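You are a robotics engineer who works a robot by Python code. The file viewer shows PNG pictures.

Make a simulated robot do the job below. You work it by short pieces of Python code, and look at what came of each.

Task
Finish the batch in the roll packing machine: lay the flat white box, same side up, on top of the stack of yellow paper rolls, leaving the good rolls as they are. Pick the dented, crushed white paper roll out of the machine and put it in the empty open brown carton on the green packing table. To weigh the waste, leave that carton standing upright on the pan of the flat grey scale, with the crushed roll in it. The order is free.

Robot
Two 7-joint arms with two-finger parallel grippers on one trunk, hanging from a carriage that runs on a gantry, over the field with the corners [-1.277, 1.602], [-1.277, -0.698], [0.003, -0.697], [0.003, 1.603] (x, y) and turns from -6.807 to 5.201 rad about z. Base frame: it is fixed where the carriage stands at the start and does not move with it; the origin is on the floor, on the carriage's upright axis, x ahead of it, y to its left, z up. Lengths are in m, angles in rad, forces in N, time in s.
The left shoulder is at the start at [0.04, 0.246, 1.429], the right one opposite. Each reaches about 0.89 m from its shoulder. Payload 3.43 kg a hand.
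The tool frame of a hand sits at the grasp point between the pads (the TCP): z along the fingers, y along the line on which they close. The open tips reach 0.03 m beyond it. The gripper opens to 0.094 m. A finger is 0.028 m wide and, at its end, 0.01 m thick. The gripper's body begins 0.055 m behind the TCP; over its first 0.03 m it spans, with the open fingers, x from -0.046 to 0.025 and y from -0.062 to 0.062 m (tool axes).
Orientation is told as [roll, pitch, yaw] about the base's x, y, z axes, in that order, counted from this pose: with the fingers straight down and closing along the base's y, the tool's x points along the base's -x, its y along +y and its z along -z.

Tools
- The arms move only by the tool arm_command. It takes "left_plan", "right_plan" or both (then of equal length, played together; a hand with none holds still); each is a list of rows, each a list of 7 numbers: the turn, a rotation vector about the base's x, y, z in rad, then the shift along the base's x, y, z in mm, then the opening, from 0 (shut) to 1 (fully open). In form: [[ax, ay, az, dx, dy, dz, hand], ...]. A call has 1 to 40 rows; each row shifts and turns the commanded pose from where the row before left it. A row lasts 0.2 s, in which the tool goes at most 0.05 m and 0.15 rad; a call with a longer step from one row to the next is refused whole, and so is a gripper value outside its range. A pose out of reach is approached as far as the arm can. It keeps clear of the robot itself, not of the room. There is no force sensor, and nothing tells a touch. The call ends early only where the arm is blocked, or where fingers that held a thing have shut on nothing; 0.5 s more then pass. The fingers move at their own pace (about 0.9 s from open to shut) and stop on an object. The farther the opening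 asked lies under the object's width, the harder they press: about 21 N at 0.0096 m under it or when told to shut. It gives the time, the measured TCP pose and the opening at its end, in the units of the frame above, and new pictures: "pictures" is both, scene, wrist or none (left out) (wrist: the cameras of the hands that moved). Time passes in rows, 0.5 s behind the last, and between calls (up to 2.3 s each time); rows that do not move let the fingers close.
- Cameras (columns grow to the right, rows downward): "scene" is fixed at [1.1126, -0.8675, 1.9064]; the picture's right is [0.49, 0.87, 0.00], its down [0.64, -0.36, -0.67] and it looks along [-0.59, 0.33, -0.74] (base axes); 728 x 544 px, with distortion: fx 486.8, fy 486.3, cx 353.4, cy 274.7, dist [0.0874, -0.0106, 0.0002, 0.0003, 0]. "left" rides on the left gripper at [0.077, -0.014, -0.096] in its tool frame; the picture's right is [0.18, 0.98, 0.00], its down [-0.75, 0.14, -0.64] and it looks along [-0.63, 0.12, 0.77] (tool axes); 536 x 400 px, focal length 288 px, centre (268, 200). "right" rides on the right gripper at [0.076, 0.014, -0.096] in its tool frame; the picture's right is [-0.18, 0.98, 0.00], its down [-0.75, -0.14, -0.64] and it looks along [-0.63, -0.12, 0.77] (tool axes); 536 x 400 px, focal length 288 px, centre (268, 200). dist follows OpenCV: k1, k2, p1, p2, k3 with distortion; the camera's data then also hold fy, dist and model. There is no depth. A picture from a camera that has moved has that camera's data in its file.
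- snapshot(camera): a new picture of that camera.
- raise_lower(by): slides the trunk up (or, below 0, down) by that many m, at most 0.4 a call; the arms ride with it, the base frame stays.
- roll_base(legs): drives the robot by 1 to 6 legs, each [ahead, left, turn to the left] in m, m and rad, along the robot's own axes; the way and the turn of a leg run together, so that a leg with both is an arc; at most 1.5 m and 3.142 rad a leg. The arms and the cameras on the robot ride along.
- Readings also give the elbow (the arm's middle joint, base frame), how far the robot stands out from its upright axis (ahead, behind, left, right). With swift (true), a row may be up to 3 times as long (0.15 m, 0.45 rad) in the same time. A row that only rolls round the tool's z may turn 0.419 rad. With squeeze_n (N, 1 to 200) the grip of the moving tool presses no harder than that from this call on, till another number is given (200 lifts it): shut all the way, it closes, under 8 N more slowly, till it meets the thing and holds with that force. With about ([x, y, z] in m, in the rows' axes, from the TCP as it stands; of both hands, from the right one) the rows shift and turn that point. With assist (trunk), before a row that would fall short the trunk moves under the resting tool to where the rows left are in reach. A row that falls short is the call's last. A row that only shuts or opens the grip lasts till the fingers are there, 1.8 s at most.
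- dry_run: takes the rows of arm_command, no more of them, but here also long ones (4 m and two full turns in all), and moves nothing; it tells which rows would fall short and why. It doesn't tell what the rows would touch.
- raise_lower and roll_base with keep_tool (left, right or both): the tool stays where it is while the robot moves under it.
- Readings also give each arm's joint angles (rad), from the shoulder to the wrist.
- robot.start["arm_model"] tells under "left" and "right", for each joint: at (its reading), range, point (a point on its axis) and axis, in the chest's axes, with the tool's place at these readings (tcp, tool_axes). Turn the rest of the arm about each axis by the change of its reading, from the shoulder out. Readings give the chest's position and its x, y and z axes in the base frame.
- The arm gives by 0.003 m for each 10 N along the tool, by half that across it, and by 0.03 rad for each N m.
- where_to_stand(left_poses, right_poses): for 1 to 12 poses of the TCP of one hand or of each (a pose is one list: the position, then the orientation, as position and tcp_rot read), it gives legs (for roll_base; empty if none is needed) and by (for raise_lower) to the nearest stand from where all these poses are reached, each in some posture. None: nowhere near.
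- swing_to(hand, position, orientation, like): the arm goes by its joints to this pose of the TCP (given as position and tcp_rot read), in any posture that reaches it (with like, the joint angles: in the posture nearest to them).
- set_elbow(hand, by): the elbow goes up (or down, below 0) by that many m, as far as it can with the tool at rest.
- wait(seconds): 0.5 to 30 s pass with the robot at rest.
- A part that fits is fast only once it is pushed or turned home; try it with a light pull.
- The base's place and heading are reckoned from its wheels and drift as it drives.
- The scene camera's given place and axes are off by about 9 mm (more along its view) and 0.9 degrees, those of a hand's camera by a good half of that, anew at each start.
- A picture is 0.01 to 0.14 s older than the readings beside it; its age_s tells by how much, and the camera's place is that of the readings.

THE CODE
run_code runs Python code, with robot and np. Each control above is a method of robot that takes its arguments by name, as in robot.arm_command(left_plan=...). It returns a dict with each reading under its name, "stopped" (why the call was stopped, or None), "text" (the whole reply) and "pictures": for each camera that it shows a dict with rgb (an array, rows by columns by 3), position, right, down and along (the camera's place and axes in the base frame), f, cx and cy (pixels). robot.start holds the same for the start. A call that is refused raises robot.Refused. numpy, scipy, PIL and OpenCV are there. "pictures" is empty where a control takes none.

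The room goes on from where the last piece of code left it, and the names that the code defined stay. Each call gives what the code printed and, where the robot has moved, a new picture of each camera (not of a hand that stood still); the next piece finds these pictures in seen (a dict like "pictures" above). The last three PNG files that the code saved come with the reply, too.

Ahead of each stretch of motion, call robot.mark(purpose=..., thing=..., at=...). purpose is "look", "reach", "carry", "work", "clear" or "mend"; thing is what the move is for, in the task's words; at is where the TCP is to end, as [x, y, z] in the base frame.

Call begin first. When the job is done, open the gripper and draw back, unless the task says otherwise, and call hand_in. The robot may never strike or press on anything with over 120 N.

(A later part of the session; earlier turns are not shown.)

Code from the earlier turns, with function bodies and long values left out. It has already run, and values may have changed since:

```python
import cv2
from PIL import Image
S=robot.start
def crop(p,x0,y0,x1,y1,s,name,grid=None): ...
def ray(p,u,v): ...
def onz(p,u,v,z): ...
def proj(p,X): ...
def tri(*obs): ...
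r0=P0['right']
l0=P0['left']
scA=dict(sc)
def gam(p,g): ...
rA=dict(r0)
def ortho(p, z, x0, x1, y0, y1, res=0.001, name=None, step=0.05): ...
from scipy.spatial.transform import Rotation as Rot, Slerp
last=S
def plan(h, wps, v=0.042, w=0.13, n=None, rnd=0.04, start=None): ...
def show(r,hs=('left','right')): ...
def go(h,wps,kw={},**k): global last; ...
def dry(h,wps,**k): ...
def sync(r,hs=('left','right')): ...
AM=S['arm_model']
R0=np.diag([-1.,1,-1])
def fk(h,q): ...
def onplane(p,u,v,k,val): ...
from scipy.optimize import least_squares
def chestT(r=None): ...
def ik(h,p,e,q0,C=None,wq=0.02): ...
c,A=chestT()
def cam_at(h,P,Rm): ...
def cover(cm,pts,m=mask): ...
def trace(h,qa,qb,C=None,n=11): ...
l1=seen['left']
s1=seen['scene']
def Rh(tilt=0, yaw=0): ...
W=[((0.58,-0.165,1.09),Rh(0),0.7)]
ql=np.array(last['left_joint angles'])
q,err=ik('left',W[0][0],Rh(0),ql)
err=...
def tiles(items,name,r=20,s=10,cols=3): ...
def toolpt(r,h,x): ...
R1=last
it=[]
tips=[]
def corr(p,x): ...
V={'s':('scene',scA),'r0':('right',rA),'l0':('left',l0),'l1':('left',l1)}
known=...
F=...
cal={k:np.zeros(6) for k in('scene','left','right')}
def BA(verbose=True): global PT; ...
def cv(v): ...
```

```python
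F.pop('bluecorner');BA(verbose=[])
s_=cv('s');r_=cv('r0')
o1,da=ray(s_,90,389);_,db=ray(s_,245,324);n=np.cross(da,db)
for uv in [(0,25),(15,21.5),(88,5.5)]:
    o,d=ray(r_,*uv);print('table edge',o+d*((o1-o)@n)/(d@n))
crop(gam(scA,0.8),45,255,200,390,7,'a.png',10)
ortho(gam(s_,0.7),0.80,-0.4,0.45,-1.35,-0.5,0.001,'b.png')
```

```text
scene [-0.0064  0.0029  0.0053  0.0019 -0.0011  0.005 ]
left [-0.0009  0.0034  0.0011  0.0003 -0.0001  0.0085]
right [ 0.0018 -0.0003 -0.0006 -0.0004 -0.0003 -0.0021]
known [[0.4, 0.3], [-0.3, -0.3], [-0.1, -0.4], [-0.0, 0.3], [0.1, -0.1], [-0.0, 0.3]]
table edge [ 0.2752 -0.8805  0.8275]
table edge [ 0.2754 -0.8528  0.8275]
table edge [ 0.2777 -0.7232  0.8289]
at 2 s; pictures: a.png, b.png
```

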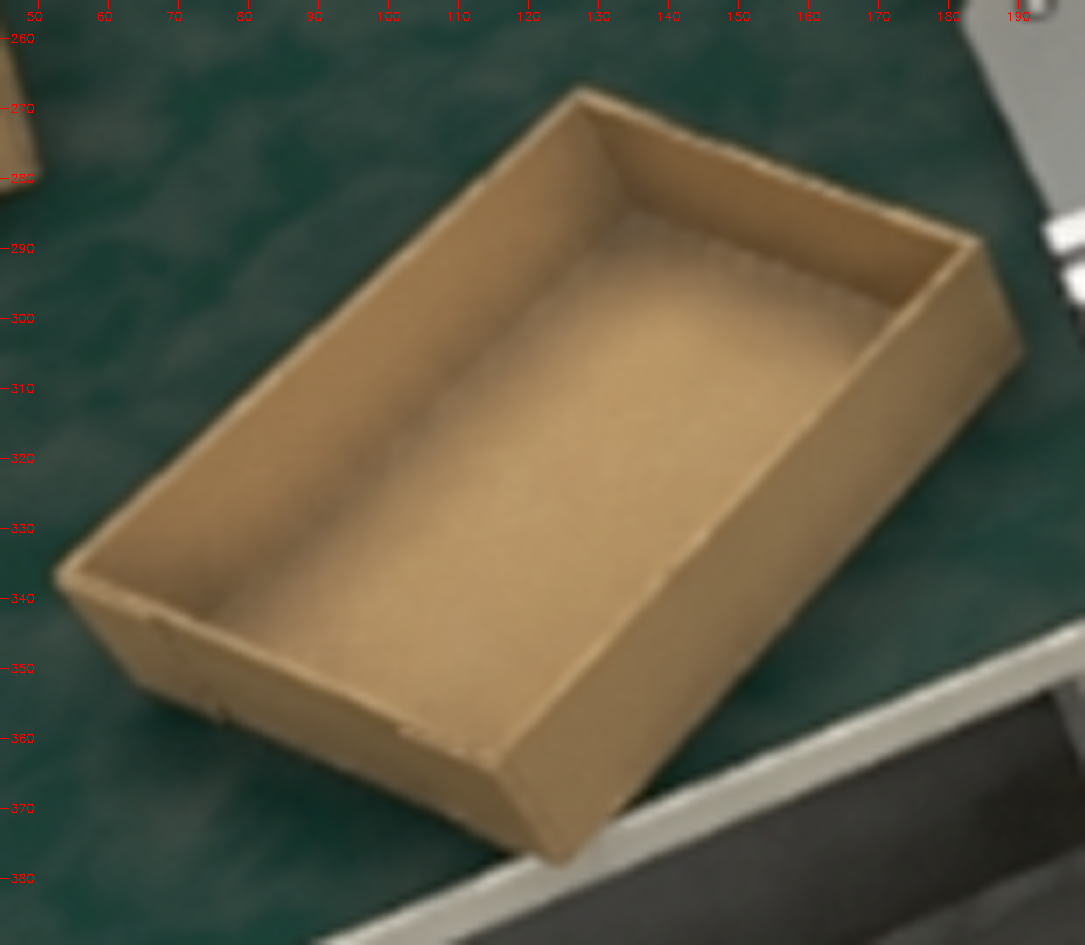

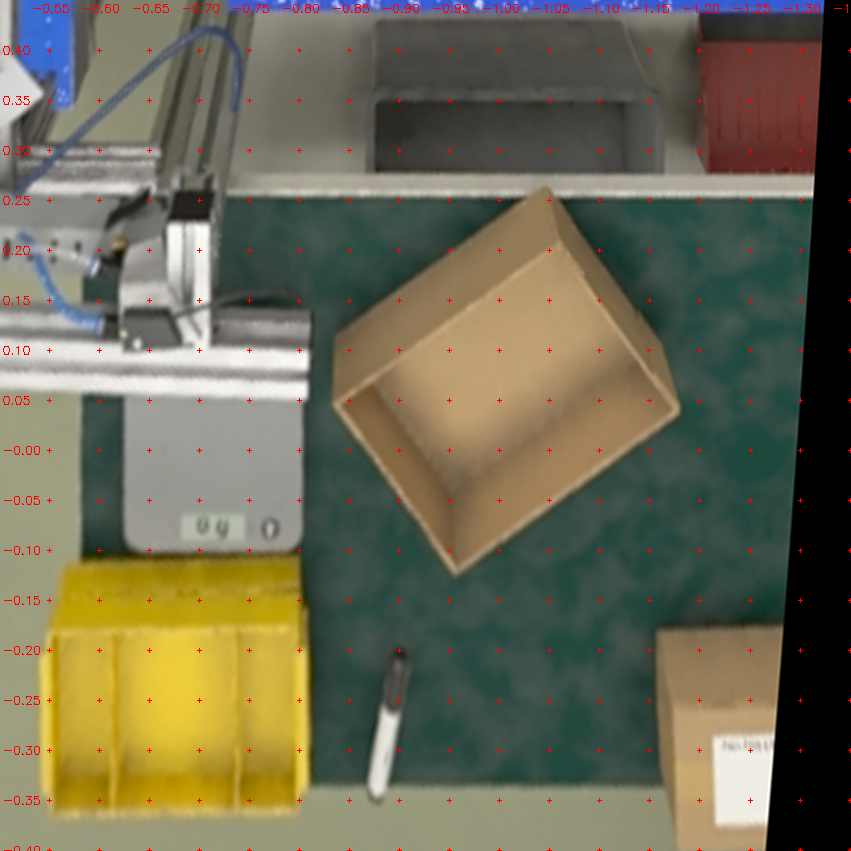

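```python
zt=0.828
b=[onz(s_,*uv,zt) for uv in [(124.5,378.5),(190.7,304.5),(64.3,352)]];print(b)
for X,uv in zip(b,[(115.3,365),(184.7,288.7),(52.3,337)]): print(onplane(s_,*uv,0,X[0]))
rim=np.array([onz(s_,*uv,0.888) for uv in [(115.3,365),(184.7,288.7),(127.5,266.7),(52.3,337)]]);print(rim,np.linalg.norm(rim-np.roll(rim,1,0),axis=1))
print('scale',[onz(s_,*uv,0.846) for uv in [(180,254),(234.5,234),(192,255),(211,249)]])
def Cof(yb,hd=0,dz=0,xb=0): return np.array([xb,yb,1.4288+dz]),Rot.from_euler('z',hd).as_matrix()
def sim(h,q,wps,C,pr=True):
    P,R,_=fk(h,q);st=[C[1]@P+C[0],Rot.from_matrix(C[1]@R@R0),1]
    lo,hi=np.array(AM[h]['range']).T
    for nm,p,e in wps:
        rows,end=plan(h,[(p,e,None)],start=st);pp,RR=st[0].copy(),st[1];mx=0;mg=9
        for r in rows:
            pp=pp+np.array(r[3:6])/1000;RR=Rot.from_rotvec(r[:3])*RR;q,err=ik(h,pp,RR,q,C);mx=max(mx,err);mg=min(mg,np.minimum(q-lo,hi-q).min())
        st=end;J=fk(h,q)[2]@C[1].T+C[0]
        if pr: print(' ',nm,q.round(2),'err %.3f margin %.2f'%(mx,mg),'elb',J[3].round(2),'j5',J[4].round(3))
    return q
for yb,hd in [(-0.52,0),(-0.6,0),(-0.55,-0.3)]:
    C=Cof(yb,hd);print(yb,hd)
    q,err=ik('left',(0.58,-0.165,1.08),Rh(),np.array([0.2,0.2,0.2,1.2,-0.3,0.1,1.6]),C);print('  pre',q.round(2),err)
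    sim('left',q,[('pick',(0.685,-0.165,1.05),Rh()),('back',(0.53,-0.2,1.08),Rh(0.1)),('place',(0.50,-0.36,0.995),Rh(0.3)),('off',(0.46,-0.37,1.03),Rh(0.4)),('preroll',(0.6,-0.473,1.0),(0,-0.2,0)),('roll',(0.62,-0.473,0.915),(0,-0.2,0)),('up',(0.5,-0.5,1.08),(0,-0.2,-0.2)),('over',(0.1,-0.7,1.06),(0,-0.2,-1.4)),('in',(0.1,-0.7,0.9),(0,-0.2,-1.4))],C)
    for yw in (-0.93,2.21-2*np.pi):
      sim('right',np.array(S['right_joint angles']),[('mid',(0.2,-1.05,1.12),(0,0,yw/2)),('pre',(0.05,-1.05,1.0),(0,0,yw)),('g',(0.05,-1.05,0.885),(0,0,yw)),('put',(0.0,-0.72,0.92),(0,0,yw-0.64))],C)
```

```text
[array([ 0.2857, -1.0421,  0.828 ]), array([ 0.138 , -0.8352,  0.828 ]), array([ 0.1316, -1.1531,  0.828 ])]
[ 0.2857 -1.0422  0.8902]
[ 0.138  -0.8345  0.8957]
[ 0.1316 -1.1529  0.8943]
[[ 0.2839 -1.0426  0.888 ]
 [ 0.1305 -0.8342  0.888 ]
 [-0.0275 -0.9465  0.888 ]
 [ 0.1256 -1.1547  0.888 ]] [0.194  0.2587 0.1939 0.2584]
scale [array([-0.0519, -0.8044,  0.846 ]), array([-0.0555, -0.6321,  0.846 ]), array([-0.0303, -0.7749,  0.846 ]), array([-0.0271, -0.7175,  0.846 ])]
-0.52 0
  pre [-0.1   0.08  0.27  1.71 -0.26 -0.04  1.68] 0.00016514695146052088
  pick [ 0.22  0.11  0.21  1.26 -0.23  0.08  1.61] err 0.000 margin 0.48 elb [ 0.14 -0.23  1.11] j5 [ 0.417 -0.165  1.056]
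  back [-0.25  0.01  0.24  1.92 -0.24 -0.19  1.66] err 0.000 margin 0.41 elb [-0.01 -0.26  1.09] j5 [ 0.263 -0.199  1.092]
  place [-0.34 -0.26 -0.05  1.83  0.04 -0.22  1.3 ] err 0.000 margin 0.14 elb [-0.04 -0.36  1.11] j5 [ 0.241 -0.365  1.058]
  off [-0.46 -0.31 -0.12  2.05  0.11 -0.41  1.21] err 0.000 margin 0.09 elb [-0.08 -0.38  1.13] j5 [ 0.208 -0.381  1.105]
  preroll [ 0.52 -0.12 -0.36  1.22 -0.18 -1.56  0.56] err 0.000 margin 0.11 elb [ 0.23 -0.33  1.15] j5 [ 0.497 -0.431  1.174]
  roll [ 0.62 -0.14 -0.4   0.84 -0.14 -1.27  0.55] err 0.000 margin 0.26 elb [ 0.26 -0.33  1.17] j5 [ 0.515 -0.434  1.111]
  up [ 0.31 -0.17 -0.39  1.72 -0.26 -1.88  0.46] err 0.000 margin 0.12 elb [ 0.17 -0.34  1.12] j5 [ 0.41  -0.448  1.229]
  over [-0.18 -0.16 -1.22  1.98 -0.57 -1.92  0.32] err 0.000 margin 0.07 elb [-0.01 -0.36  1.1 ] j5 [ 0.106 -0.597  1.206]
  in [ 0.07 -0.01 -1.4   1.63 -0.49 -1.43  0.5 ] err 0.000 margin 0.15 elb [ 0.07 -0.31  1.09] j5 [ 0.118 -0.589  1.083]
  mid [ 0.46  2.13 -1.09  2.27 -0.84  0.06  2.34] err 0.000 margin 0.03 elb [-0.02 -1.07  1.57] j5 [ 0.199 -1.046  1.388]
  pre [ 0.45  2.05 -1.8   2.21 -0.25 -0.19  2.44] err 0.000 margin 0.23 elb [-0.02 -1.08  1.54] j5 [ 0.049 -1.065  1.267]
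  g [ 0.43  1.68 -1.92  1.92 -0.08 -0.24  2.48] err 0.000 margin 0.35 elb [ 0.03 -1.11  1.43] j5 [ 0.05  -1.069  1.151]
  put [ 0.28  0.95 -2.23  2.34  0.98 -1.25  2.57] err 0.001 margin 0.16 elb [ 0.08 -1.03  1.21] j5 [-0.04  -0.782  1.135]
  mid [ 2.08  2.51 -1.94  2.17 -1.44 -0.24  2.97] err 1.037 margin 0.03 elb [-0.18 -0.99  1.29] j5 [ 0.079 -1.101  1.335]
  pre [ 2.85  2.31 -0.87  0.06 -1.06 -1.8   2.97] err 2.703 margin 0.03 elb [-0.04 -1.03  1.23] j5 [-0.089 -1.237  1.042]
  g [ 2.89  2.43 -1.28  0.06 -0.99 -1.32  2.97] err 2.245 margin 0.03 elb [-0.03 -1.01  1.2 ] j5 [-0.081 -1.188  0.986]
  put [ 2.94  2.14  1.44  2.34  0.99 -1.19 -0.88] err 3.791 margin 0.03 elb [-0.01 -1.03  1.22] j5 [-0.056 -0.767  1.139]
-0.6 0
  pre [-0.06  0.2   0.39  1.6  -0.37  0.03  1.78] 0.00014493828722001657
  pick [ 0.27  0.24  0.27  1.13 -0.33  0.15  1.68] err 0.000 margin 0.61 elb [ 0.16 -0.26  1.12] j5 [ 0.418 -0.166  1.062]
  back [-0.22  0.14  0.38  1.84 -0.37 -0.13  1.8 ] err 0.000 margin 0.54 elb [-0.  -0.3  1.1] j5 [ 0.263 -0.198  1.097]
  place [-0.33 -0.14  0.1   1.86 -0.11 -0.26  1.46] err 0.000 margin 0.26 elb [-0.04 -0.4   1.1 ] j5 [ 0.24  -0.362  1.054]
  off [-0.44 -0.18  0.06  2.09 -0.08 -0.47  1.43] err 0.000 margin 0.23 elb [-0.07 -0.41  1.11] j5 [ 0.207 -0.375  1.099]
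  preroll [ 0.53 -0.04 -0.12  1.24 -0.83 -1.57  0.96] err 0.000 margin 0.25 elb [ 0.24 -0.37  1.15] j5 [ 0.519 -0.409  1.177]
  roll [ 0.62  0.05 -0.37  0.91 -0.61 -1.24  0.91] err 0.000 margin 0.39 elb [ 0.26 -0.35  1.17] j5 [ 0.533 -0.415  1.117]
  up [ 0.26 -0.35  0.06  1.79 -0.88 -1.98  0.61] err 0.000 margin 0.03 elb [ 0.15 -0.47  1.13] j5 [ 0.421 -0.442  1.224]
  over [-0.44 -0.08 -0.98  2.21 -0.9  -1.97  0.31] err 0.000 margin 0.03 elb [-0.09 -0.41  1.12] j5 [ 0.105 -0.599  1.203]
  in [ 0.05  0.19 -1.32  1.84 -0.78 -1.42  0.72] err 0.000 margin 0.10 elb [ 0.06 -0.32  1.09] j5 [ 0.134 -0.596  1.086]
  mid [ 0.4   2.07 -0.95  2.48 -0.91 -0.07  2.59] err 0.000 margin 0.03 elb [ 0.   -1.16  1.56] j5 [ 0.203 -1.055  1.388]
  pre [ 0.88  2.07 -2.1   2.39 -0.44 -0.44  2.43] err 0.010 margin 0.03 elb [-0.08 -1.16  1.51] j5 [ 0.048 -1.083  1.261]
  g [ 0.86  1.63 -2.36  2.08 -0.08 -0.47  2.5 ] err 0.000 margin 0.17 elb [ 0.03 -1.19  1.41] j5 [ 0.05  -1.086  1.145]
  put [ 0.46  0.63 -2.34  2.28  0.77 -1.5   2.97] err 0.001 margin 0.03 elb [ 0.15 -1.03  1.16] j5 [-0.013 -0.797  1.116]
  mid [ 1.66  2.54 -2.18  2.48 -0.76 -0.47  2.97] err 1.245 margin 0.03 elb [-0.22 -1.06  1.39] j5 [ 0.049 -1.077  1.298]
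  pre [ 1.9   2.54 -2.54  2.48  1.44 -1.98  2.82] err 2.153 margin 0.03 elb [-0.21 -1.05  1.32] j5 [ 0.067 -1.03   1.239]
  g [ 1.91  2.54 -2.54  2.44  1.44 -1.98  2.8 ] err 2.738 margin 0.03 elb [-0.2  -1.05  1.31] j5 [ 0.068 -1.038  1.232]
  put [ 1.83  2.54 -2.54  2.48  1.44 -1.98  2.97] err 5.021 margin 0.03 elb [-0.21 -1.05  1.33] j5 [ 0.054 -1.03   1.238]
-0.55 -0.3
  pre [-0.33  0.08  0.65  1.83 -0.3   0.04  1.83] 0.00020738707439880923
  pick [-0.04  0.21  0.56  1.45 -0.26  0.09  1.75] err 0.000 margin 0.50 elb [ 0.15 -0.25  1.1 ] j5 [ 0.417 -0.166  1.057]
  back [-0.46 -0.03  0.62  2.03 -0.3  -0.09  1.82] err 0.000 margin 0.37 elb [-0.01 -0.28  1.11] j5 [ 0.263 -0.198  1.1  ]
  place [-0.47 -0.33  0.31  2.   -0.08 -0.18  1.41] err 0.000 margin 0.07 elb [-0.03 -0.39  1.13] j5 [ 0.241 -0.362  1.06 ]
  off [-0.61 -0.37  0.21  2.21 -0.01 -0.36  1.38] err 0.000 margin 0.03 elb [-0.07 -0.39  1.15] j5 [ 0.207 -0.375  1.107]
  preroll [ 0.3   0.    0.1   1.56 -0.61 -1.69  0.81] err 0.000 margin 0.06 elb [ 0.24 -0.36  1.11] j5 [ 0.511 -0.417  1.166]
  roll [ 0.34  0.13 -0.07  1.28 -0.51 -1.4   0.85] err 0.000 margin 0.36 elb [ 0.26 -0.33  1.12] j5 [ 0.53  -0.415  1.104]
  up [ 0.12 -0.19  0.07  2.02 -0.53 -1.98  0.51] err 0.000 margin 0.03 elb [ 0.16 -0.41  1.1 ] j5 [ 0.416 -0.447  1.223]
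  over [-0.31 -0.11 -0.99  2.14 -0.81 -1.97  0.57] err 0.000 margin 0.03 elb [ 0.01 -0.36  1.11] j5 [ 0.123 -0.603  1.205]
  in [ 0.09  0.14 -1.3   1.78 -0.71 -1.44  0.93] err 0.000 margin 0.10 elb [ 0.15 -0.32  1.09] j5 [ 0.146 -0.605  1.087]
  mid [-0.55  1.91  0.21  2.19 -1.11  0.03  2.49] err 0.000 margin 0.06 elb [-0.04 -1.13  1.51] j5 [ 0.199 -1.048  1.388]
  pre [-0.26  1.89 -0.74  2.24 -0.55 -0.27  2.63] err 0.000 margin 0.25 elb [-0.09 -1.12  1.51] j5 [ 0.053 -1.071  1.265]
  g [-0.28  1.47 -0.71  1.93 -0.63 -0.4   2.38] err 0.000 margin 0.32 elb [-0.13 -1.12  1.37] j5 [ 0.046 -1.08   1.147]
  put [-0.19  0.95 -1.27  2.34 -0.31 -1.37  2.97] err 0.001 margin 0.03 elb [-0.14 -1.03  1.21] j5 [-0.013 -0.796  1.126]
  mid [ 2.6   2.42 -2.45  2.21 -1.44 -0.54  2.97] err 1.270 margin 0.03 elb [-0.2  -0.99  1.21] j5 [ 0.049 -1.097  1.292]
  pre [ 2.15  2.54 -2.54  2.48  1.44 -1.98  2.47] err 2.213 margin 0.03 elb [-0.3  -0.93  1.26] j5 [-0.018 -0.994  1.252]
  g [ 2.25  2.54 -2.54  2.29  1.44 -1.98  2.33] err 2.815 margin 0.03 elb [-0.28 -0.94  1.24] j5 [-0.014 -1.039  1.222]
  put [ 1.9   2.54 -2.54  2.48  1.44 -1.98  2.97] err 4.536 margin 0.03 elb [-0.33 -0.92  1.32] j5 [-0.063 -0.98   1.239]
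at 2 s; pictures: none, as the robot has not moved
```

```python
C=Cof(-0.54)
q=sim('left',np.array(last['left_joint angles']),[('pre',(0.58,-0.165,1.08),Rh()),('pick',(0.685,-0.165,1.05),Rh()),('back',(0.53,-0.2,1.08),Rh(0.1)),('place',(0.50,-0.36,0.995),Rh(0.3))],C)
robot.mark(purpose='reach',thing='flat white box',at=[0.685,-0.16,1.05])
last=robot.roll_base(legs=[[0,-0.54,0]]);show(last);sync(last);R2=last
```

```text
pre [-0.02 -0.06  0.5   1.67 -0.5  -0.07  1.56] err 0.001 margin 0.24 elb [ 0.06 -0.3   1.09] j5 [ 0.312 -0.165  1.074]
  pick [ 0.28  0.02  0.43  1.21 -0.42  0.05  1.45] err 0.000 margin 0.35 elb [ 0.16 -0.27  1.11] j5 [ 0.417 -0.165  1.054]
  back [-0.17 -0.15  0.46  1.89 -0.48 -0.22  1.56] err 0.000 margin 0.25 elb [ 0.01 -0.33  1.09] j5 [ 0.263 -0.2    1.09 ]
  place [-0.33 -0.37  0.12  1.84 -0.13 -0.24  1.23] err 0.000 margin 0.03 elb [-0.03 -0.41  1.12] j5 [ 0.241 -0.366  1.057]
stopped: None clock 4.9 base [-0.0006, -0.545, 0.008] chest [0.0004, -0.5409, 1.4308]
left [0.4185, -0.6169, 1.1709] [-0.347, -0.402, 0.308] w 0.0945 elbow [0.1802, -0.3245, 1.1195] q [0.375, -0.026, -0.897, 2.044, 0.148, -1.831, 1.028]
right [0.3585, -0.9869, 1.2733] [0.0, 0.001, 0.009] w 0.094 elbow [0.0893, -1.0994, 1.5578] q [-0.11, 1.962, 0.208, 2.11, -1.436, 0.377, 2.199]
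at 5 s; pictures: scene, right, left
```

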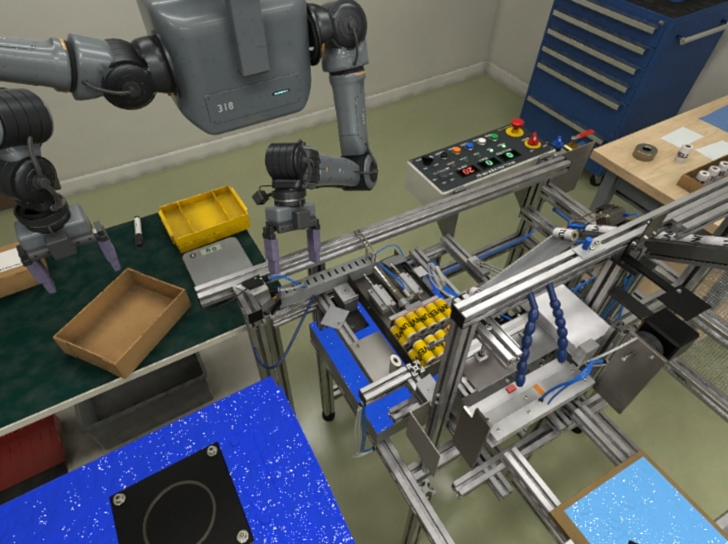

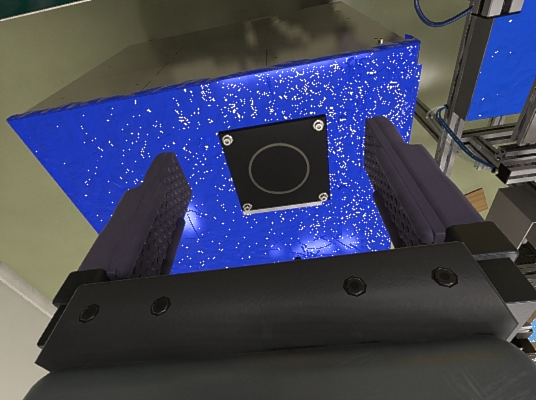

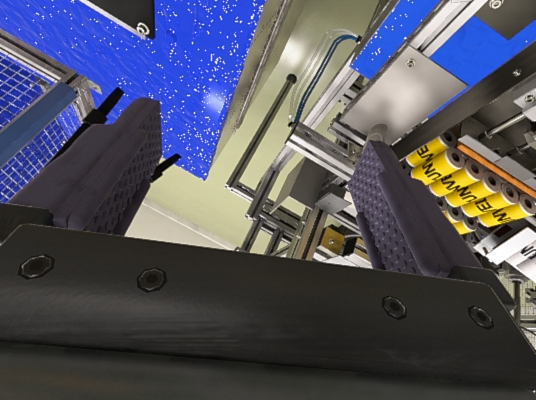

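```python
l2=seen['left'];r2=seen['right'];s2=seen['scene'];V['l2']=('left',l2);V['r2']=('right',r2)
crop(l2,376,50,536,300,5,'a.png',10)
crop(gam(l1,0.8),100,0,240,110,8,'b.png',10)
it=[];tips2=[]
for h in('right','left'):
    for sg in (-1,1):
        X=toolpt(R2,h,[0,sg*0.052,0.03]);tips2.append(X);it.append((gam(s2,0.7),*proj(cv('s'),X)));print(X,proj(cv('s'),X))
for n in ('screw','screw2','boxBN+','profile'):
    uv=proj(cv('l2'),PT[n]);print(n,uv)
    if 0<uv[0]<536 and 0<uv[1]<400: it.append((l2,*uv))
tiles(it,'c.png')
```

```text
[ 0.3589 -1.0389  1.2433] [ 51.8896 287.7439]
[ 0.358  -0.9349  1.2433] [115.8433 265.7696]
[ 0.4403 -0.672   1.1612] [273.8332 272.1966]
[ 0.4239 -0.5746  1.1287] [313.6691 261.1256]
screw [414.3359  60.3492]
screw2 [499.6757  -1.9343]
boxBN+ [515.8507 337.042 ]
profile [360.2141 184.9037]
at 5 s; pictures: a.png, b.png, c.png
```

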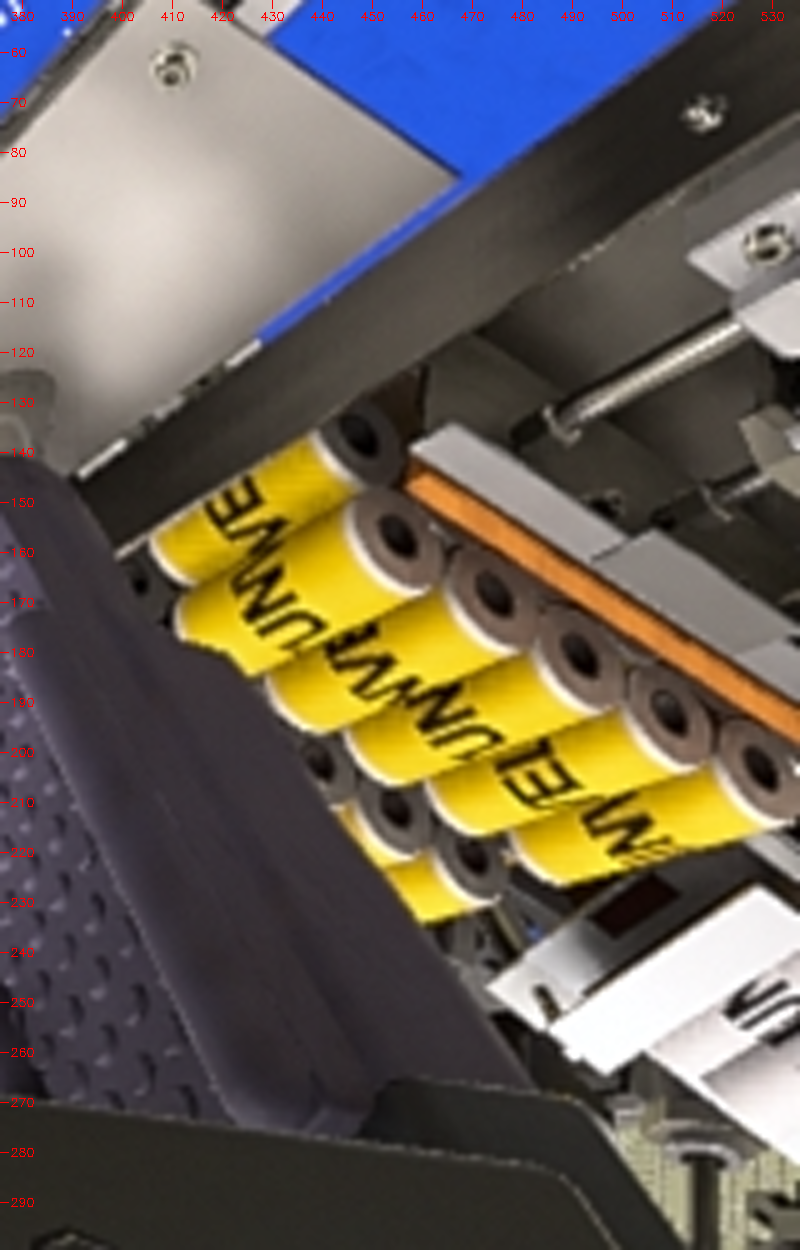

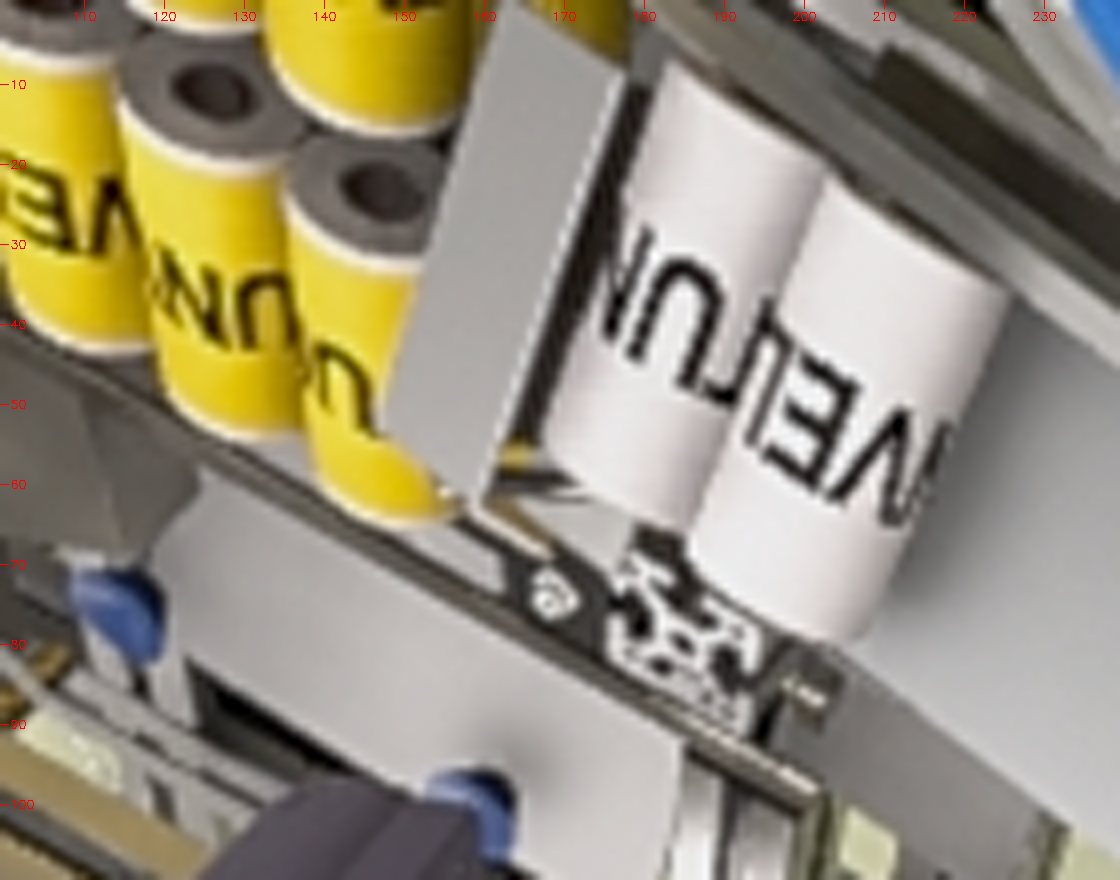

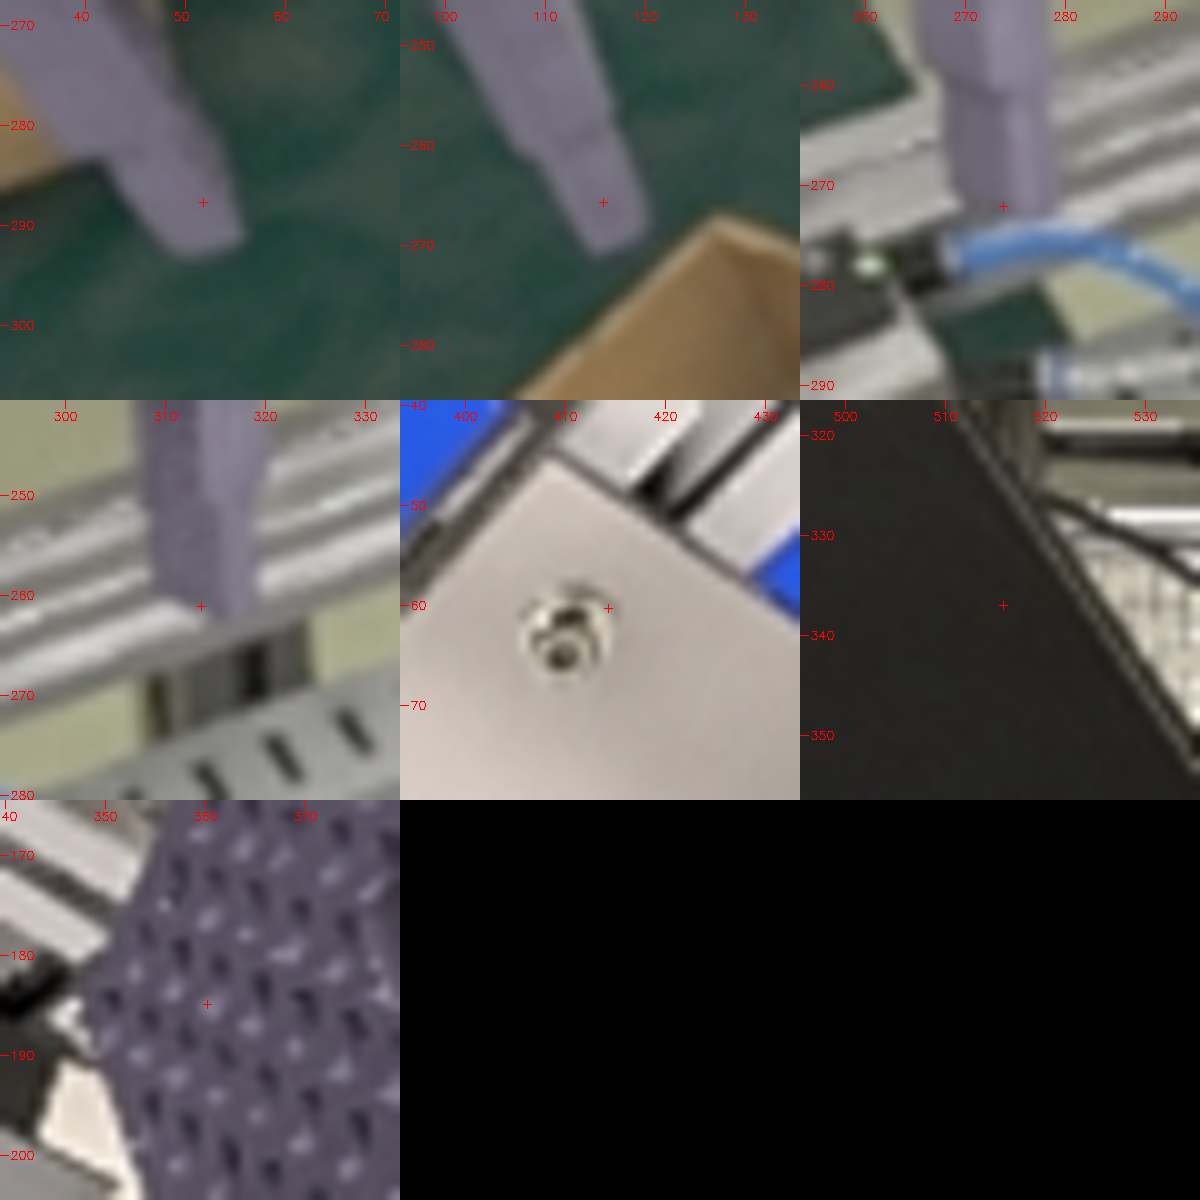

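```python
PRE={'r0','l0','l1'};drift=np.zeros(4)
def mv(X,d): return Rot.from_euler('z',d[3]).apply(np.array(X,float))+d[:3]
def mkview(v,cc,d):
    q=corr(V[v][1],cc[V[v][0]])
    if v in PRE:
        q['position']=mv(q['position'],d)
        for k in('right','down','along'): q[k]=Rot.from_euler('z',d[3]).apply(q[k])
    return q
known=[(v,X,uv,s,True) for v,X,uv,s in known]+[('s',X,uv,0.9,False) for X,uv in zip(tips2,[(50.5,288),(114.7,266.3),(273.7,272),(313.8,260.8)])]
def BA(verbose=True):
    global PT,drift
    names=list(F);X0=[tri(*[(cv(v),*uv) for v,uv in F[n].items()])[0] for n in names]
    ks=['scene','left','right'];sig={'scene':np.r_[[0.011]*3,0.006,0.006,0.01],'left':np.r_[[0.006]*3,0.003,0.003,0.004],'right':np.r_[[0.006]*3,0.003,0.003,0.004]}
    def f(x):
        cc={k:x[6*i:6*i+6] for i,k in enumerate(ks)};d=x[18:22];vs={v:mkview(v,cc,d) for v in V}
        out=[cc[k]/sig[k] for k in ks]+[d/[0.004,0.005,0.001,0.006]]
        for v,X,uv,s,pre in known: out.append((proj(vs[v],mv(X,d) if pre else X)-uv)/s)
        for i,n in enumerate(names):
            for v,uv in F[n].items(): out.append((proj(vs[v],x[22+3*i:25+3*i])-uv)/(0.6 if v=='s' else 1.0))
        return np.concatenate(out)
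    s=least_squares(f,np.r_[np.concatenate([cal[k] for k in ks]),drift,np.ravel(X0)],loss='soft_l1',f_scale=2,x_scale=0.01)
    for i,k in enumerate(ks): cal[k]=s.x[6*i:6*i+6];print(k,cal[k])
    drift=s.x[18:22];print('drift',drift)
    PT={n:s.x[22+3*i:25+3*i] for i,n in enumerate(names)}
    for n in names:
        if verbose is True or n in verbose: print(n,PT[n],{v:(proj(cv(v),PT[n])-uv).round(1).tolist() for v,uv in F[n].items()})
    print('known',[(proj(cv(v),mv(X,drift) if pre else X)-uv).round(1).tolist() for v,X,uv,s_,pre in known])
def cv(v): return mkview(v,cal,drift)
F['screw']['l2']=(409.8,64);F['plateA']['l2']=(467.5,85)
F.update({'n1':{'l2':(455.5,156.5),'r0':(312,148)},'n2':{'l2':(474.5,168.5),'r0':(329,144.5)},'n3':{'l2':(491.5,180.5),'r0':(346,142.5)},
'f3':{'l2':(439.5,202.5),'r0':(347,179)},'f4':{'l2':(455,211),'r0':(362.5,176.5),'l1':(126,11)},'f5':{'l2':(470,220),'l1':(147.5,23.5)},
'stopA':{'l2':(485.5,255.5),'l1':(147.3,52.5)},'stopB':{'l2':(497.5,264.5),'l1':(160,61)},
'pushN':{'l2':(466.5,134),'r0':(301.3,133.3),'s':(388.5,317)},'pushF':{'l2':(457.5,139.5),'r0':(301.5,139)},'gscrew':{'l2':(529,98.5),'r0':(306,96)},
'orange':{'l2':(456.3,147.5),'r0':(306,143.3)},'pushC':{'l2':(494,161.5),'r0':(332.3,133)},
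'b1':{'r2':(227,139),'s':(119,499),'r0':(12,178)},'b2':{'r2':(319,125),'s':(212,451),'r0':(86,166)},'b3':{'r2':(324,198),'s':(243,536),'r0':(64,234),'l2':(142,29)}})
BA()
```

```text
scene [-0.0066  0.0066  0.0066 -0.0021 -0.0011  0.0084]
left [ 0.0005  0.004  -0.007   0.0015  0.0012  0.0053]
right [ 0.0025  0.001   0.002  -0.0011  0.0004 -0.0008]
drift [ 0.0015  0.0002 -0.0001 -0.0019]
logo [ 0.4262 -0.5205  0.8683] {'s': [0.1, -0.0], 'r0': [-0.2, -0.0]}
rolltop [ 0.6205 -0.4743  0.9206] {'s': [0.0, -0.0], 'r0': [-0.0, -0.0]}
screw [ 0.5108 -0.5132  0.8678] {'s': [-0.1, 0.2], 'r0': [-0.4, 0.9], 'l2': [0.8, 0.0]}
profile [ 0.6699 -0.4542  0.9411] {'s': [-0.0, 0.0], 'r0': [0.0, 0.0]}
disc [ 0.3516 -0.46    0.8889] {'s': [0.1, -0.0], 'r0': [-0.1, -0.0]}
screw2 [ 0.4312 -0.4842  0.837 ] {'s': [-0.1, 0.0], 'r0': [0.1, 0.0]}
sqA [ 0.4    -0.561   0.8645] {'s': [-0.2, -0.0], 'r0': [0.3, 0.1]}
sqB [ 0.4026 -0.476   0.8653] {'s': [-0.2, 0.0], 'r0': [0.4, 0.1]}
plateA [ 0.4967 -0.4412  0.8632] {'s': [-0.2, 0.1], 'r0': [0.2, -0.1], 'l2': [0.1, 0.2]}
led [ 0.3026 -0.6667  1.0055] {'s': [0.3, 0.1], 'r0': [-0.4, -0.1]}
sscrew [ 0.2985 -0.6783  1.01  ] {'s': [0.3, 0.1], 'r0': [-0.3, -0.0]}
fit1 [ 0.288  -0.6419  0.9819] {'s': [-0.1, -0.0], 'r0': [0.1, 0.0]}
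fit2 [ 0.3381 -0.6362  0.9826] {'s': [0.1, 0.0], 'r0': [-0.1, -0.0]}
capA [ 0.3727 -0.7317  0.9829] {'s': [-0.6, -0.2], 'r0': [0.8, 0.1]}
capB [ 0.3723 -0.6992  0.9797] {'s': [0.1, 0.0], 'r0': [-0.1, -0.0]}
junc [ 0.27   -0.7335  0.9816] {'s': [0.1, 0.1], 'r0': [-0.1, -0.0]}
dot [ 0.7334 -0.4673  0.9543] {'s': [-0.1, -0.1], 'r0': [-0.2, 0.8], 'l1': [0.4, -0.3]}
boxTN+ [ 0.6958 -0.0977  1.0625] {'r0': [0.1, 0.2], 'l1': [0.0, -0.2]}
boxBN+ [ 0.695  -0.0969  1.0338] {'r0': [-0.1, -0.2], 'l1': [-0.0, 0.2]}
boxTF+ [ 0.8388 -0.0982  1.0617] {'s': [0.4, -0.3], 'l1': [-0.4, -1.3]}
win [ 0.589  -0.1103  0.9672] {'r0': [-0.2, -0.6], 'l1': [-0.1, 0.5]}
brk [ 0.3821 -0.2318  0.894 ] {'s': [0.2, -0.1], 'r0': [-0.3, -0.1]}
brk2 [ 0.4146 -0.258   0.8921] {'s': [-0.3, 0.2], 'r0': [0.5, 0.1]}
n1 [ 0.5358 -0.4076  0.9327] {'l2': [-0.1, 0.1], 'r0': [0.0, -0.2]}
n2 [ 0.5344 -0.3787  0.9339] {'l2': [0.1, -0.1], 'r0': [-0.0, 0.1]}
n3 [ 0.5349 -0.3504  0.9351] {'l2': [-0.0, 0.0], 'r0': [0.0, -0.1]}
f3 [ 0.6115 -0.3503  0.9369] {'l2': [0.2, -0.1], 'r0': [-0.0, 0.3]}
f4 [ 0.612  -0.3212  0.9357] {'l2': [-0.2, 0.1], 'r0': [0.3, 0.2], 'l1': [0.1, -0.4]}
f5 [ 0.6121 -0.2917  0.9352] {'l2': [-0.1, 0.2], 'l1': [0.1, -0.2]}
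stopA [ 0.6079 -0.2635  0.9809] {'l2': [0.3, -0.5], 'l1': [-0.2, 0.4]}
stopB [ 0.605  -0.2442  0.9853] {'l2': [0.5, -0.9], 'l1': [-0.4, 0.8]}
pushN [ 0.5097 -0.4221  0.9239] {'l2': [-0.0, 0.1], 'r0': [0.1, -0.1], 's': [-0.1, 0.0]}
pushF [ 0.5199 -0.4233  0.9259] {'l2': [0.1, -0.1], 'r0': [-0.0, 0.3]}
gscrew [ 0.4547 -0.4065  0.9031] {'l2': [-0.3, 0.3], 'r0': [-0.1, -0.8]}
orange [ 0.5269 -0.4167  0.9297] {'l2': [0.0, -0.0], 'r0': [-0.0, 0.1]}
pushC [ 0.5162 -0.3714  0.9288] {'l2': [-0.1, 0.1], 'r0': [-0.0, -0.1]}
b1 [ 0.5552 -1.112   0.808 ] {'r2': [-0.0, -0.1], 's': [0.3, 0.2], 'r0': [-0.8, 0.1]}
b2 [ 0.5574 -0.9161  0.8098] {'r2': [-0.7, 0.0], 's': [0.2, -0.1], 'r0': [-0.1, 0.1]}
b3 [ 0.7545 -0.9175  0.8176] {'r2': [-0.5, 1.3], 's': [-0.5, -0.2], 'r0': [62.5, -6.1], 'l2': [-0.5, 0.7]}
known [[0.3, 0.2], [-0.3, -0.5], [-0.2, -0.4], [-0.1, 0.4], [0.3, -0.1], [0.1, 0.3], [-0.0, 0.2], [0.2, -0.3], [-0.0, 0.2], [-0.2, 0.2]]
at 5 s; pictures: none, as the robot has not moved
```

```python
del F['b3']['r0']
W=[((0.52,-0.2,1.095),Rh(0.1),0.75),((0.60,-0.155,1.07),Rh(0),0.7)]
d=dry('left',W)
sim('left',np.array(last['left_joint angles']),[(str(i),w[0],w[1]) for i,w in enumerate(W)],chestT())
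if 'every row' in d['text']:
    robot.mark(purpose='reach',thing='flat white box',at=[0.69,-0.15,1.05])
    r=go('left',W)
```

```text
15 every row is in reach
  0 [-0.26  0.03  0.29  1.96 -0.29 -0.21  1.71] err 0.001 margin 0.22 elb [-0.02 -0.28  1.1 ] j5 [ 0.253 -0.198  1.106]
  1 [-0.02  0.12  0.3   1.57 -0.3   0.01  1.69] err 0.000 margin 0.45 elb [ 0.06 -0.24  1.1 ] j5 [ 0.332 -0.155  1.071]
stopped: None clock 8.4 base [-0.0006, -0.5455, 0.008] chest [0.0002, -0.5415, 1.4295]
left [0.6002, -0.1569, 1.0694] [-1.572, -0.001, 1.569] w 0.0662 elbow [0.0786, -0.2778, 1.0931] q [0.026, 0.01, 0.429, 1.567, -0.438, -0.021, 1.58]
at 8 s; pictures: scene, left
```

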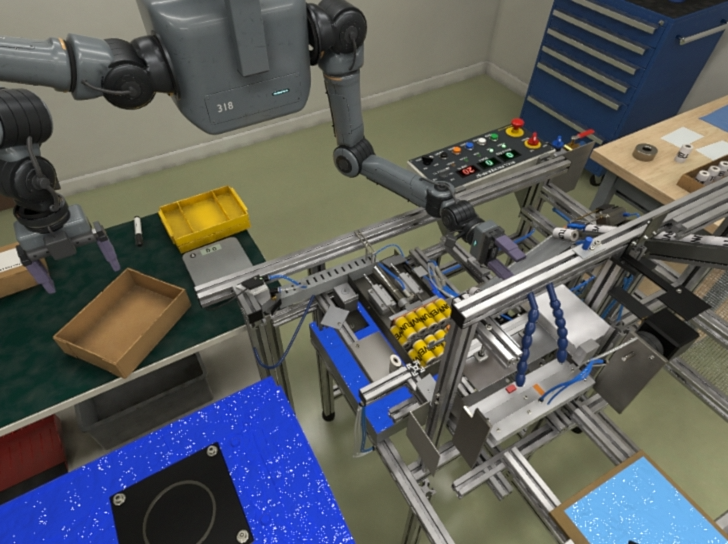

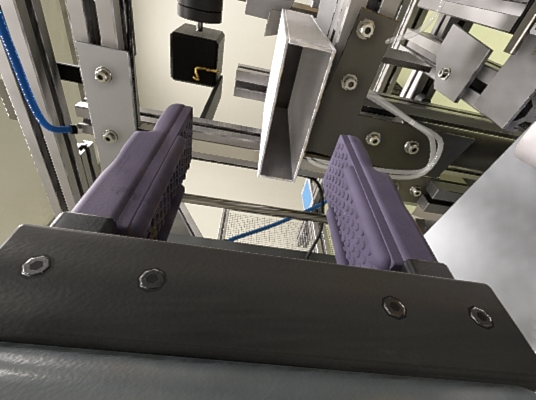

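```python
l3=seen['left'];V['l3']=('left',l3);R3=last
crop(l3,230,0,450,200,5,'a.png',10)
Image.fromarray(cv2.resize(np.rot90(l3['rgb'][:290],-1).copy(),None,fx=2.2,fy=2.2,interpolation=cv2.INTER_CUBIC)).save('b.png')
for n in('boxTN+','boxBN+','boxTF+'):print(n,proj(cv('l3'),PT[n]))
```

```text
boxTN+ [260.293 179.091]
boxBN+ [294.8114 186.019 ]
boxTF+ [264.0633 108.2974]
at 8 s; pictures: a.png, b.png
```

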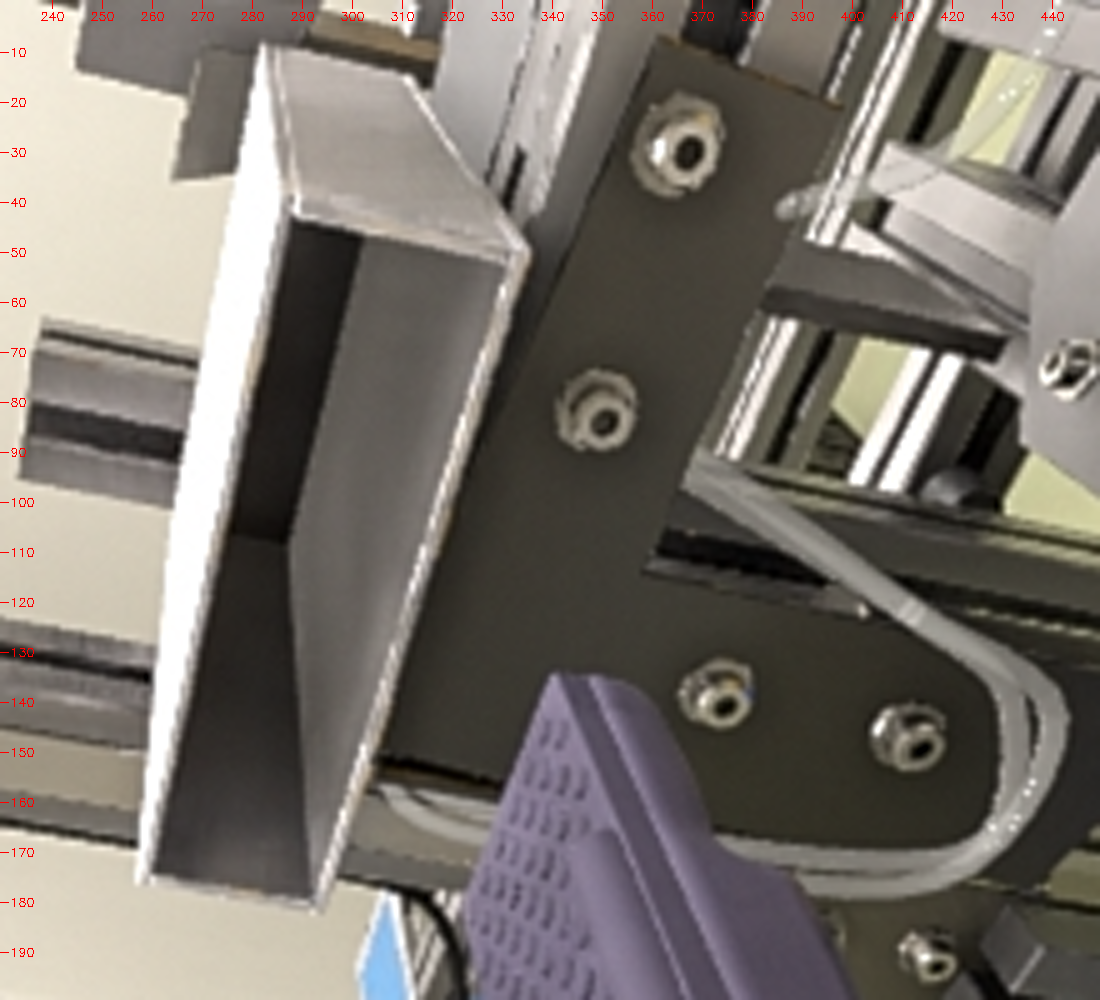

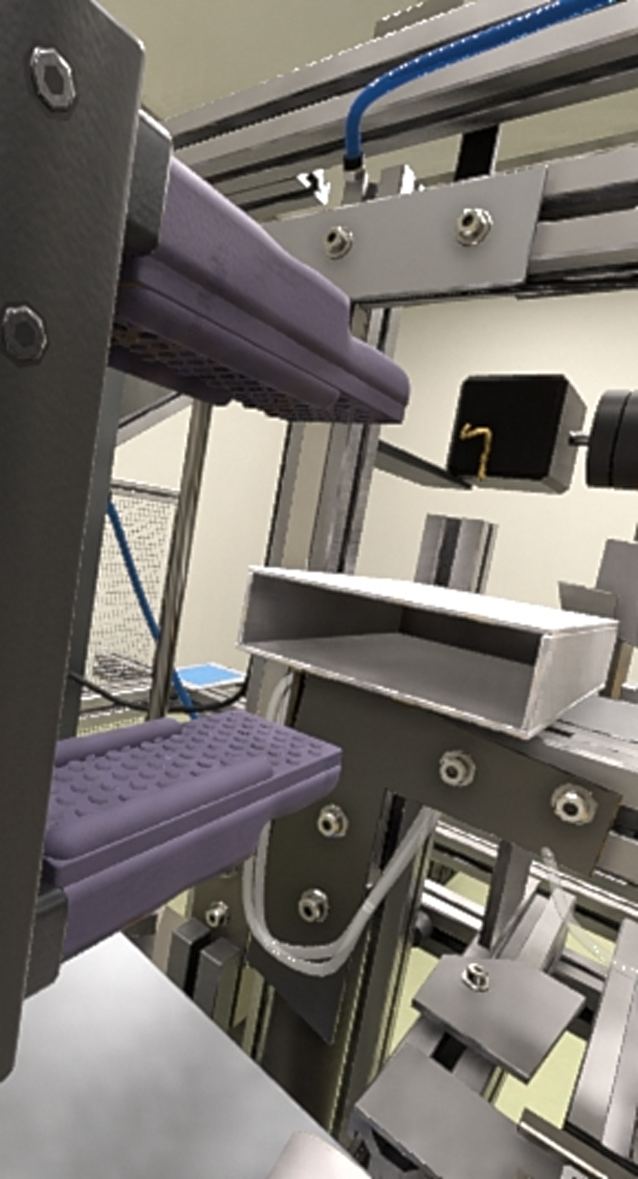

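```python
F['boxTN+']['l3']=(257,176);F['boxBN+']['l3']=(294,182.3)
F.update({'boxTN-':{'l3':(288,41),'l1':(161.5,164)},'boxBN-':{'l3':(335.5,49),'l1':(172,148.3)},'boxTF-':{'l3':(282,8),'l1':(162.5,200.7),'s':(576,348)},
'pb1':{'l3':(367.5,29.5),'l1':(171,138.7)},'pb2':{'l3':(350,83.5),'l1':(191.3,148.5)},'pb3':{'l3':(375,140),'l1':(222.5,144.7)},'pcorner':{'l3':(358.5,113.5),'l1':(206.3,149.7)},'ls':{'l3':(443,73),'l1':(214,130)}})
BA(verbose=[n for n in F if n[:2] in('bo','pb','pc','ls','n1','n3','f3','f5','pu','st','or','ro')])
def tipcheck(v,r,h):
    w=r[h+'_grip_width']/2
    return [(V[v][1],*proj(cv(v),toolpt(r,h,[sx*0.014,sy*w,0.03]))) for sy in(-1,1) for sx in(1,-1)]
it=tipcheck('l3',R3,'left')+tipcheck('r2',R2,'right');print([np.round(i[1:],1) for i in it]);tiles(it,'a.png',r=15,cols=4)
```

```text
scene [-0.0085  0.0059  0.0053 -0.0009 -0.0034  0.0069]
left [ 0.0025  0.0027 -0.0053  0.0019  0.0028  0.0077]
right [-0.0014 -0.0001  0.0003  0.      0.0001 -0.001 ]
drift [ 0.0024  0.0005  0.0008 -0.003 ]
rolltop [ 0.6221 -0.4744  0.9228] {'s': [-0.0, 0.0], 'r0': [0.1, 0.0]}
boxTN+ [ 0.6962 -0.0982  1.0649] {'r0': [0.4, 0.2], 'l1': [-0.5, 0.1], 'l3': [0.3, 0.1]}
boxBN+ [ 0.6975 -0.0968  1.0346] {'r0': [-0.5, -0.1], 'l1': [0.0, 0.2], 'l3': [-0.1, 0.2]}
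boxTF+ [ 0.8393 -0.0981  1.0635] {'s': [0.2, -0.2], 'l1': [-0.3, -0.8]}
n1 [ 0.5375 -0.4078  0.934 ] {'l2': [-0.1, 0.1], 'r0': [0.0, -0.3]}
n3 [ 0.537  -0.3505  0.936 ] {'l2': [-0.0, 0.0], 'r0': [0.0, -0.0]}
f3 [ 0.6138 -0.3503  0.9375] {'l2': [0.1, -0.1], 'r0': [-0.0, 0.2]}
f5 [ 0.6146 -0.2916  0.9354] {'l2': [-0.1, 0.1], 'l1': [0.1, -0.1]}
stopA [ 0.6106 -0.2634  0.9811] {'l2': [0.3, -0.5], 'l1': [-0.2, 0.4]}
stopB [ 0.6078 -0.244   0.9855] {'l2': [0.5, -0.9], 'l1': [-0.4, 0.8]}
pushN [ 0.5112 -0.4223  0.9256] {'l2': [-0.0, 0.1], 'r0': [0.1, -0.1], 's': [-0.1, 0.0]}
pushF [ 0.5215 -0.4235  0.9275] {'l2': [0.1, -0.1], 'r0': [-0.0, 0.2]}
orange [ 0.5286 -0.4169  0.9312] {'l2': [-0.0, 0.0], 'r0': [0.0, -0.0]}
pushC [ 0.5181 -0.3716  0.93  ] {'l2': [-0.0, 0.0], 'r0': [-0.0, -0.1]}
boxTN- [ 0.6974 -0.1957  1.0633] {'l3': [-0.0, -0.0], 'l1': [0.1, -0.1]}
boxBN- [ 0.6971 -0.197   1.0346] {'l3': [0.0, 0.0], 'l1': [-0.1, 0.0]}
boxTF- [ 0.8448 -0.1969  1.0619] {'l3': [0.2, -0.3], 'l1': [0.1, -0.5], 's': [0.3, -0.3]}
pb1 [ 0.7065 -0.2091  1.017 ] {'l3': [0.1, 0.1], 'l1': [-0.2, 0.2]}
pb2 [ 0.7065 -0.1772  1.0155] {'l3': [0.2, 0.2], 'l1': [-0.6, 0.5]}
pb3 [ 0.7064 -0.1414  0.9817] {'l3': [0.0, 0.0], 'l1': [-0.1, 0.1]}
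pcorner [ 0.7089 -0.158   1.0013] {'l3': [-0.2, -0.1], 'l1': [0.4, -0.3]}
ls [ 0.7917 -0.181   0.9064] {'l3': [-0.2, -0.2], 'l1': [0.4, -0.5]}
known [[0.1, 0.2], [-0.4, -0.4], [-0.2, -0.3], [-0.0, 0.4], [0.3, 0.1], [0.2, 0.4], [0.2, 0.1], [0.3, -0.3], [-0.2, 0.3], [-0.4, 0.3]]
[array([196.2, 115.6]), array([194.3, 167.7]), array([338.5, 141.5]), array([320.3, 188. ]), array([169.8, 152.4]), array([189.7, 194.8]), array([360.1, 119.7]), array([359.2, 169.1])]
at 8 s; pictures: a.png
```

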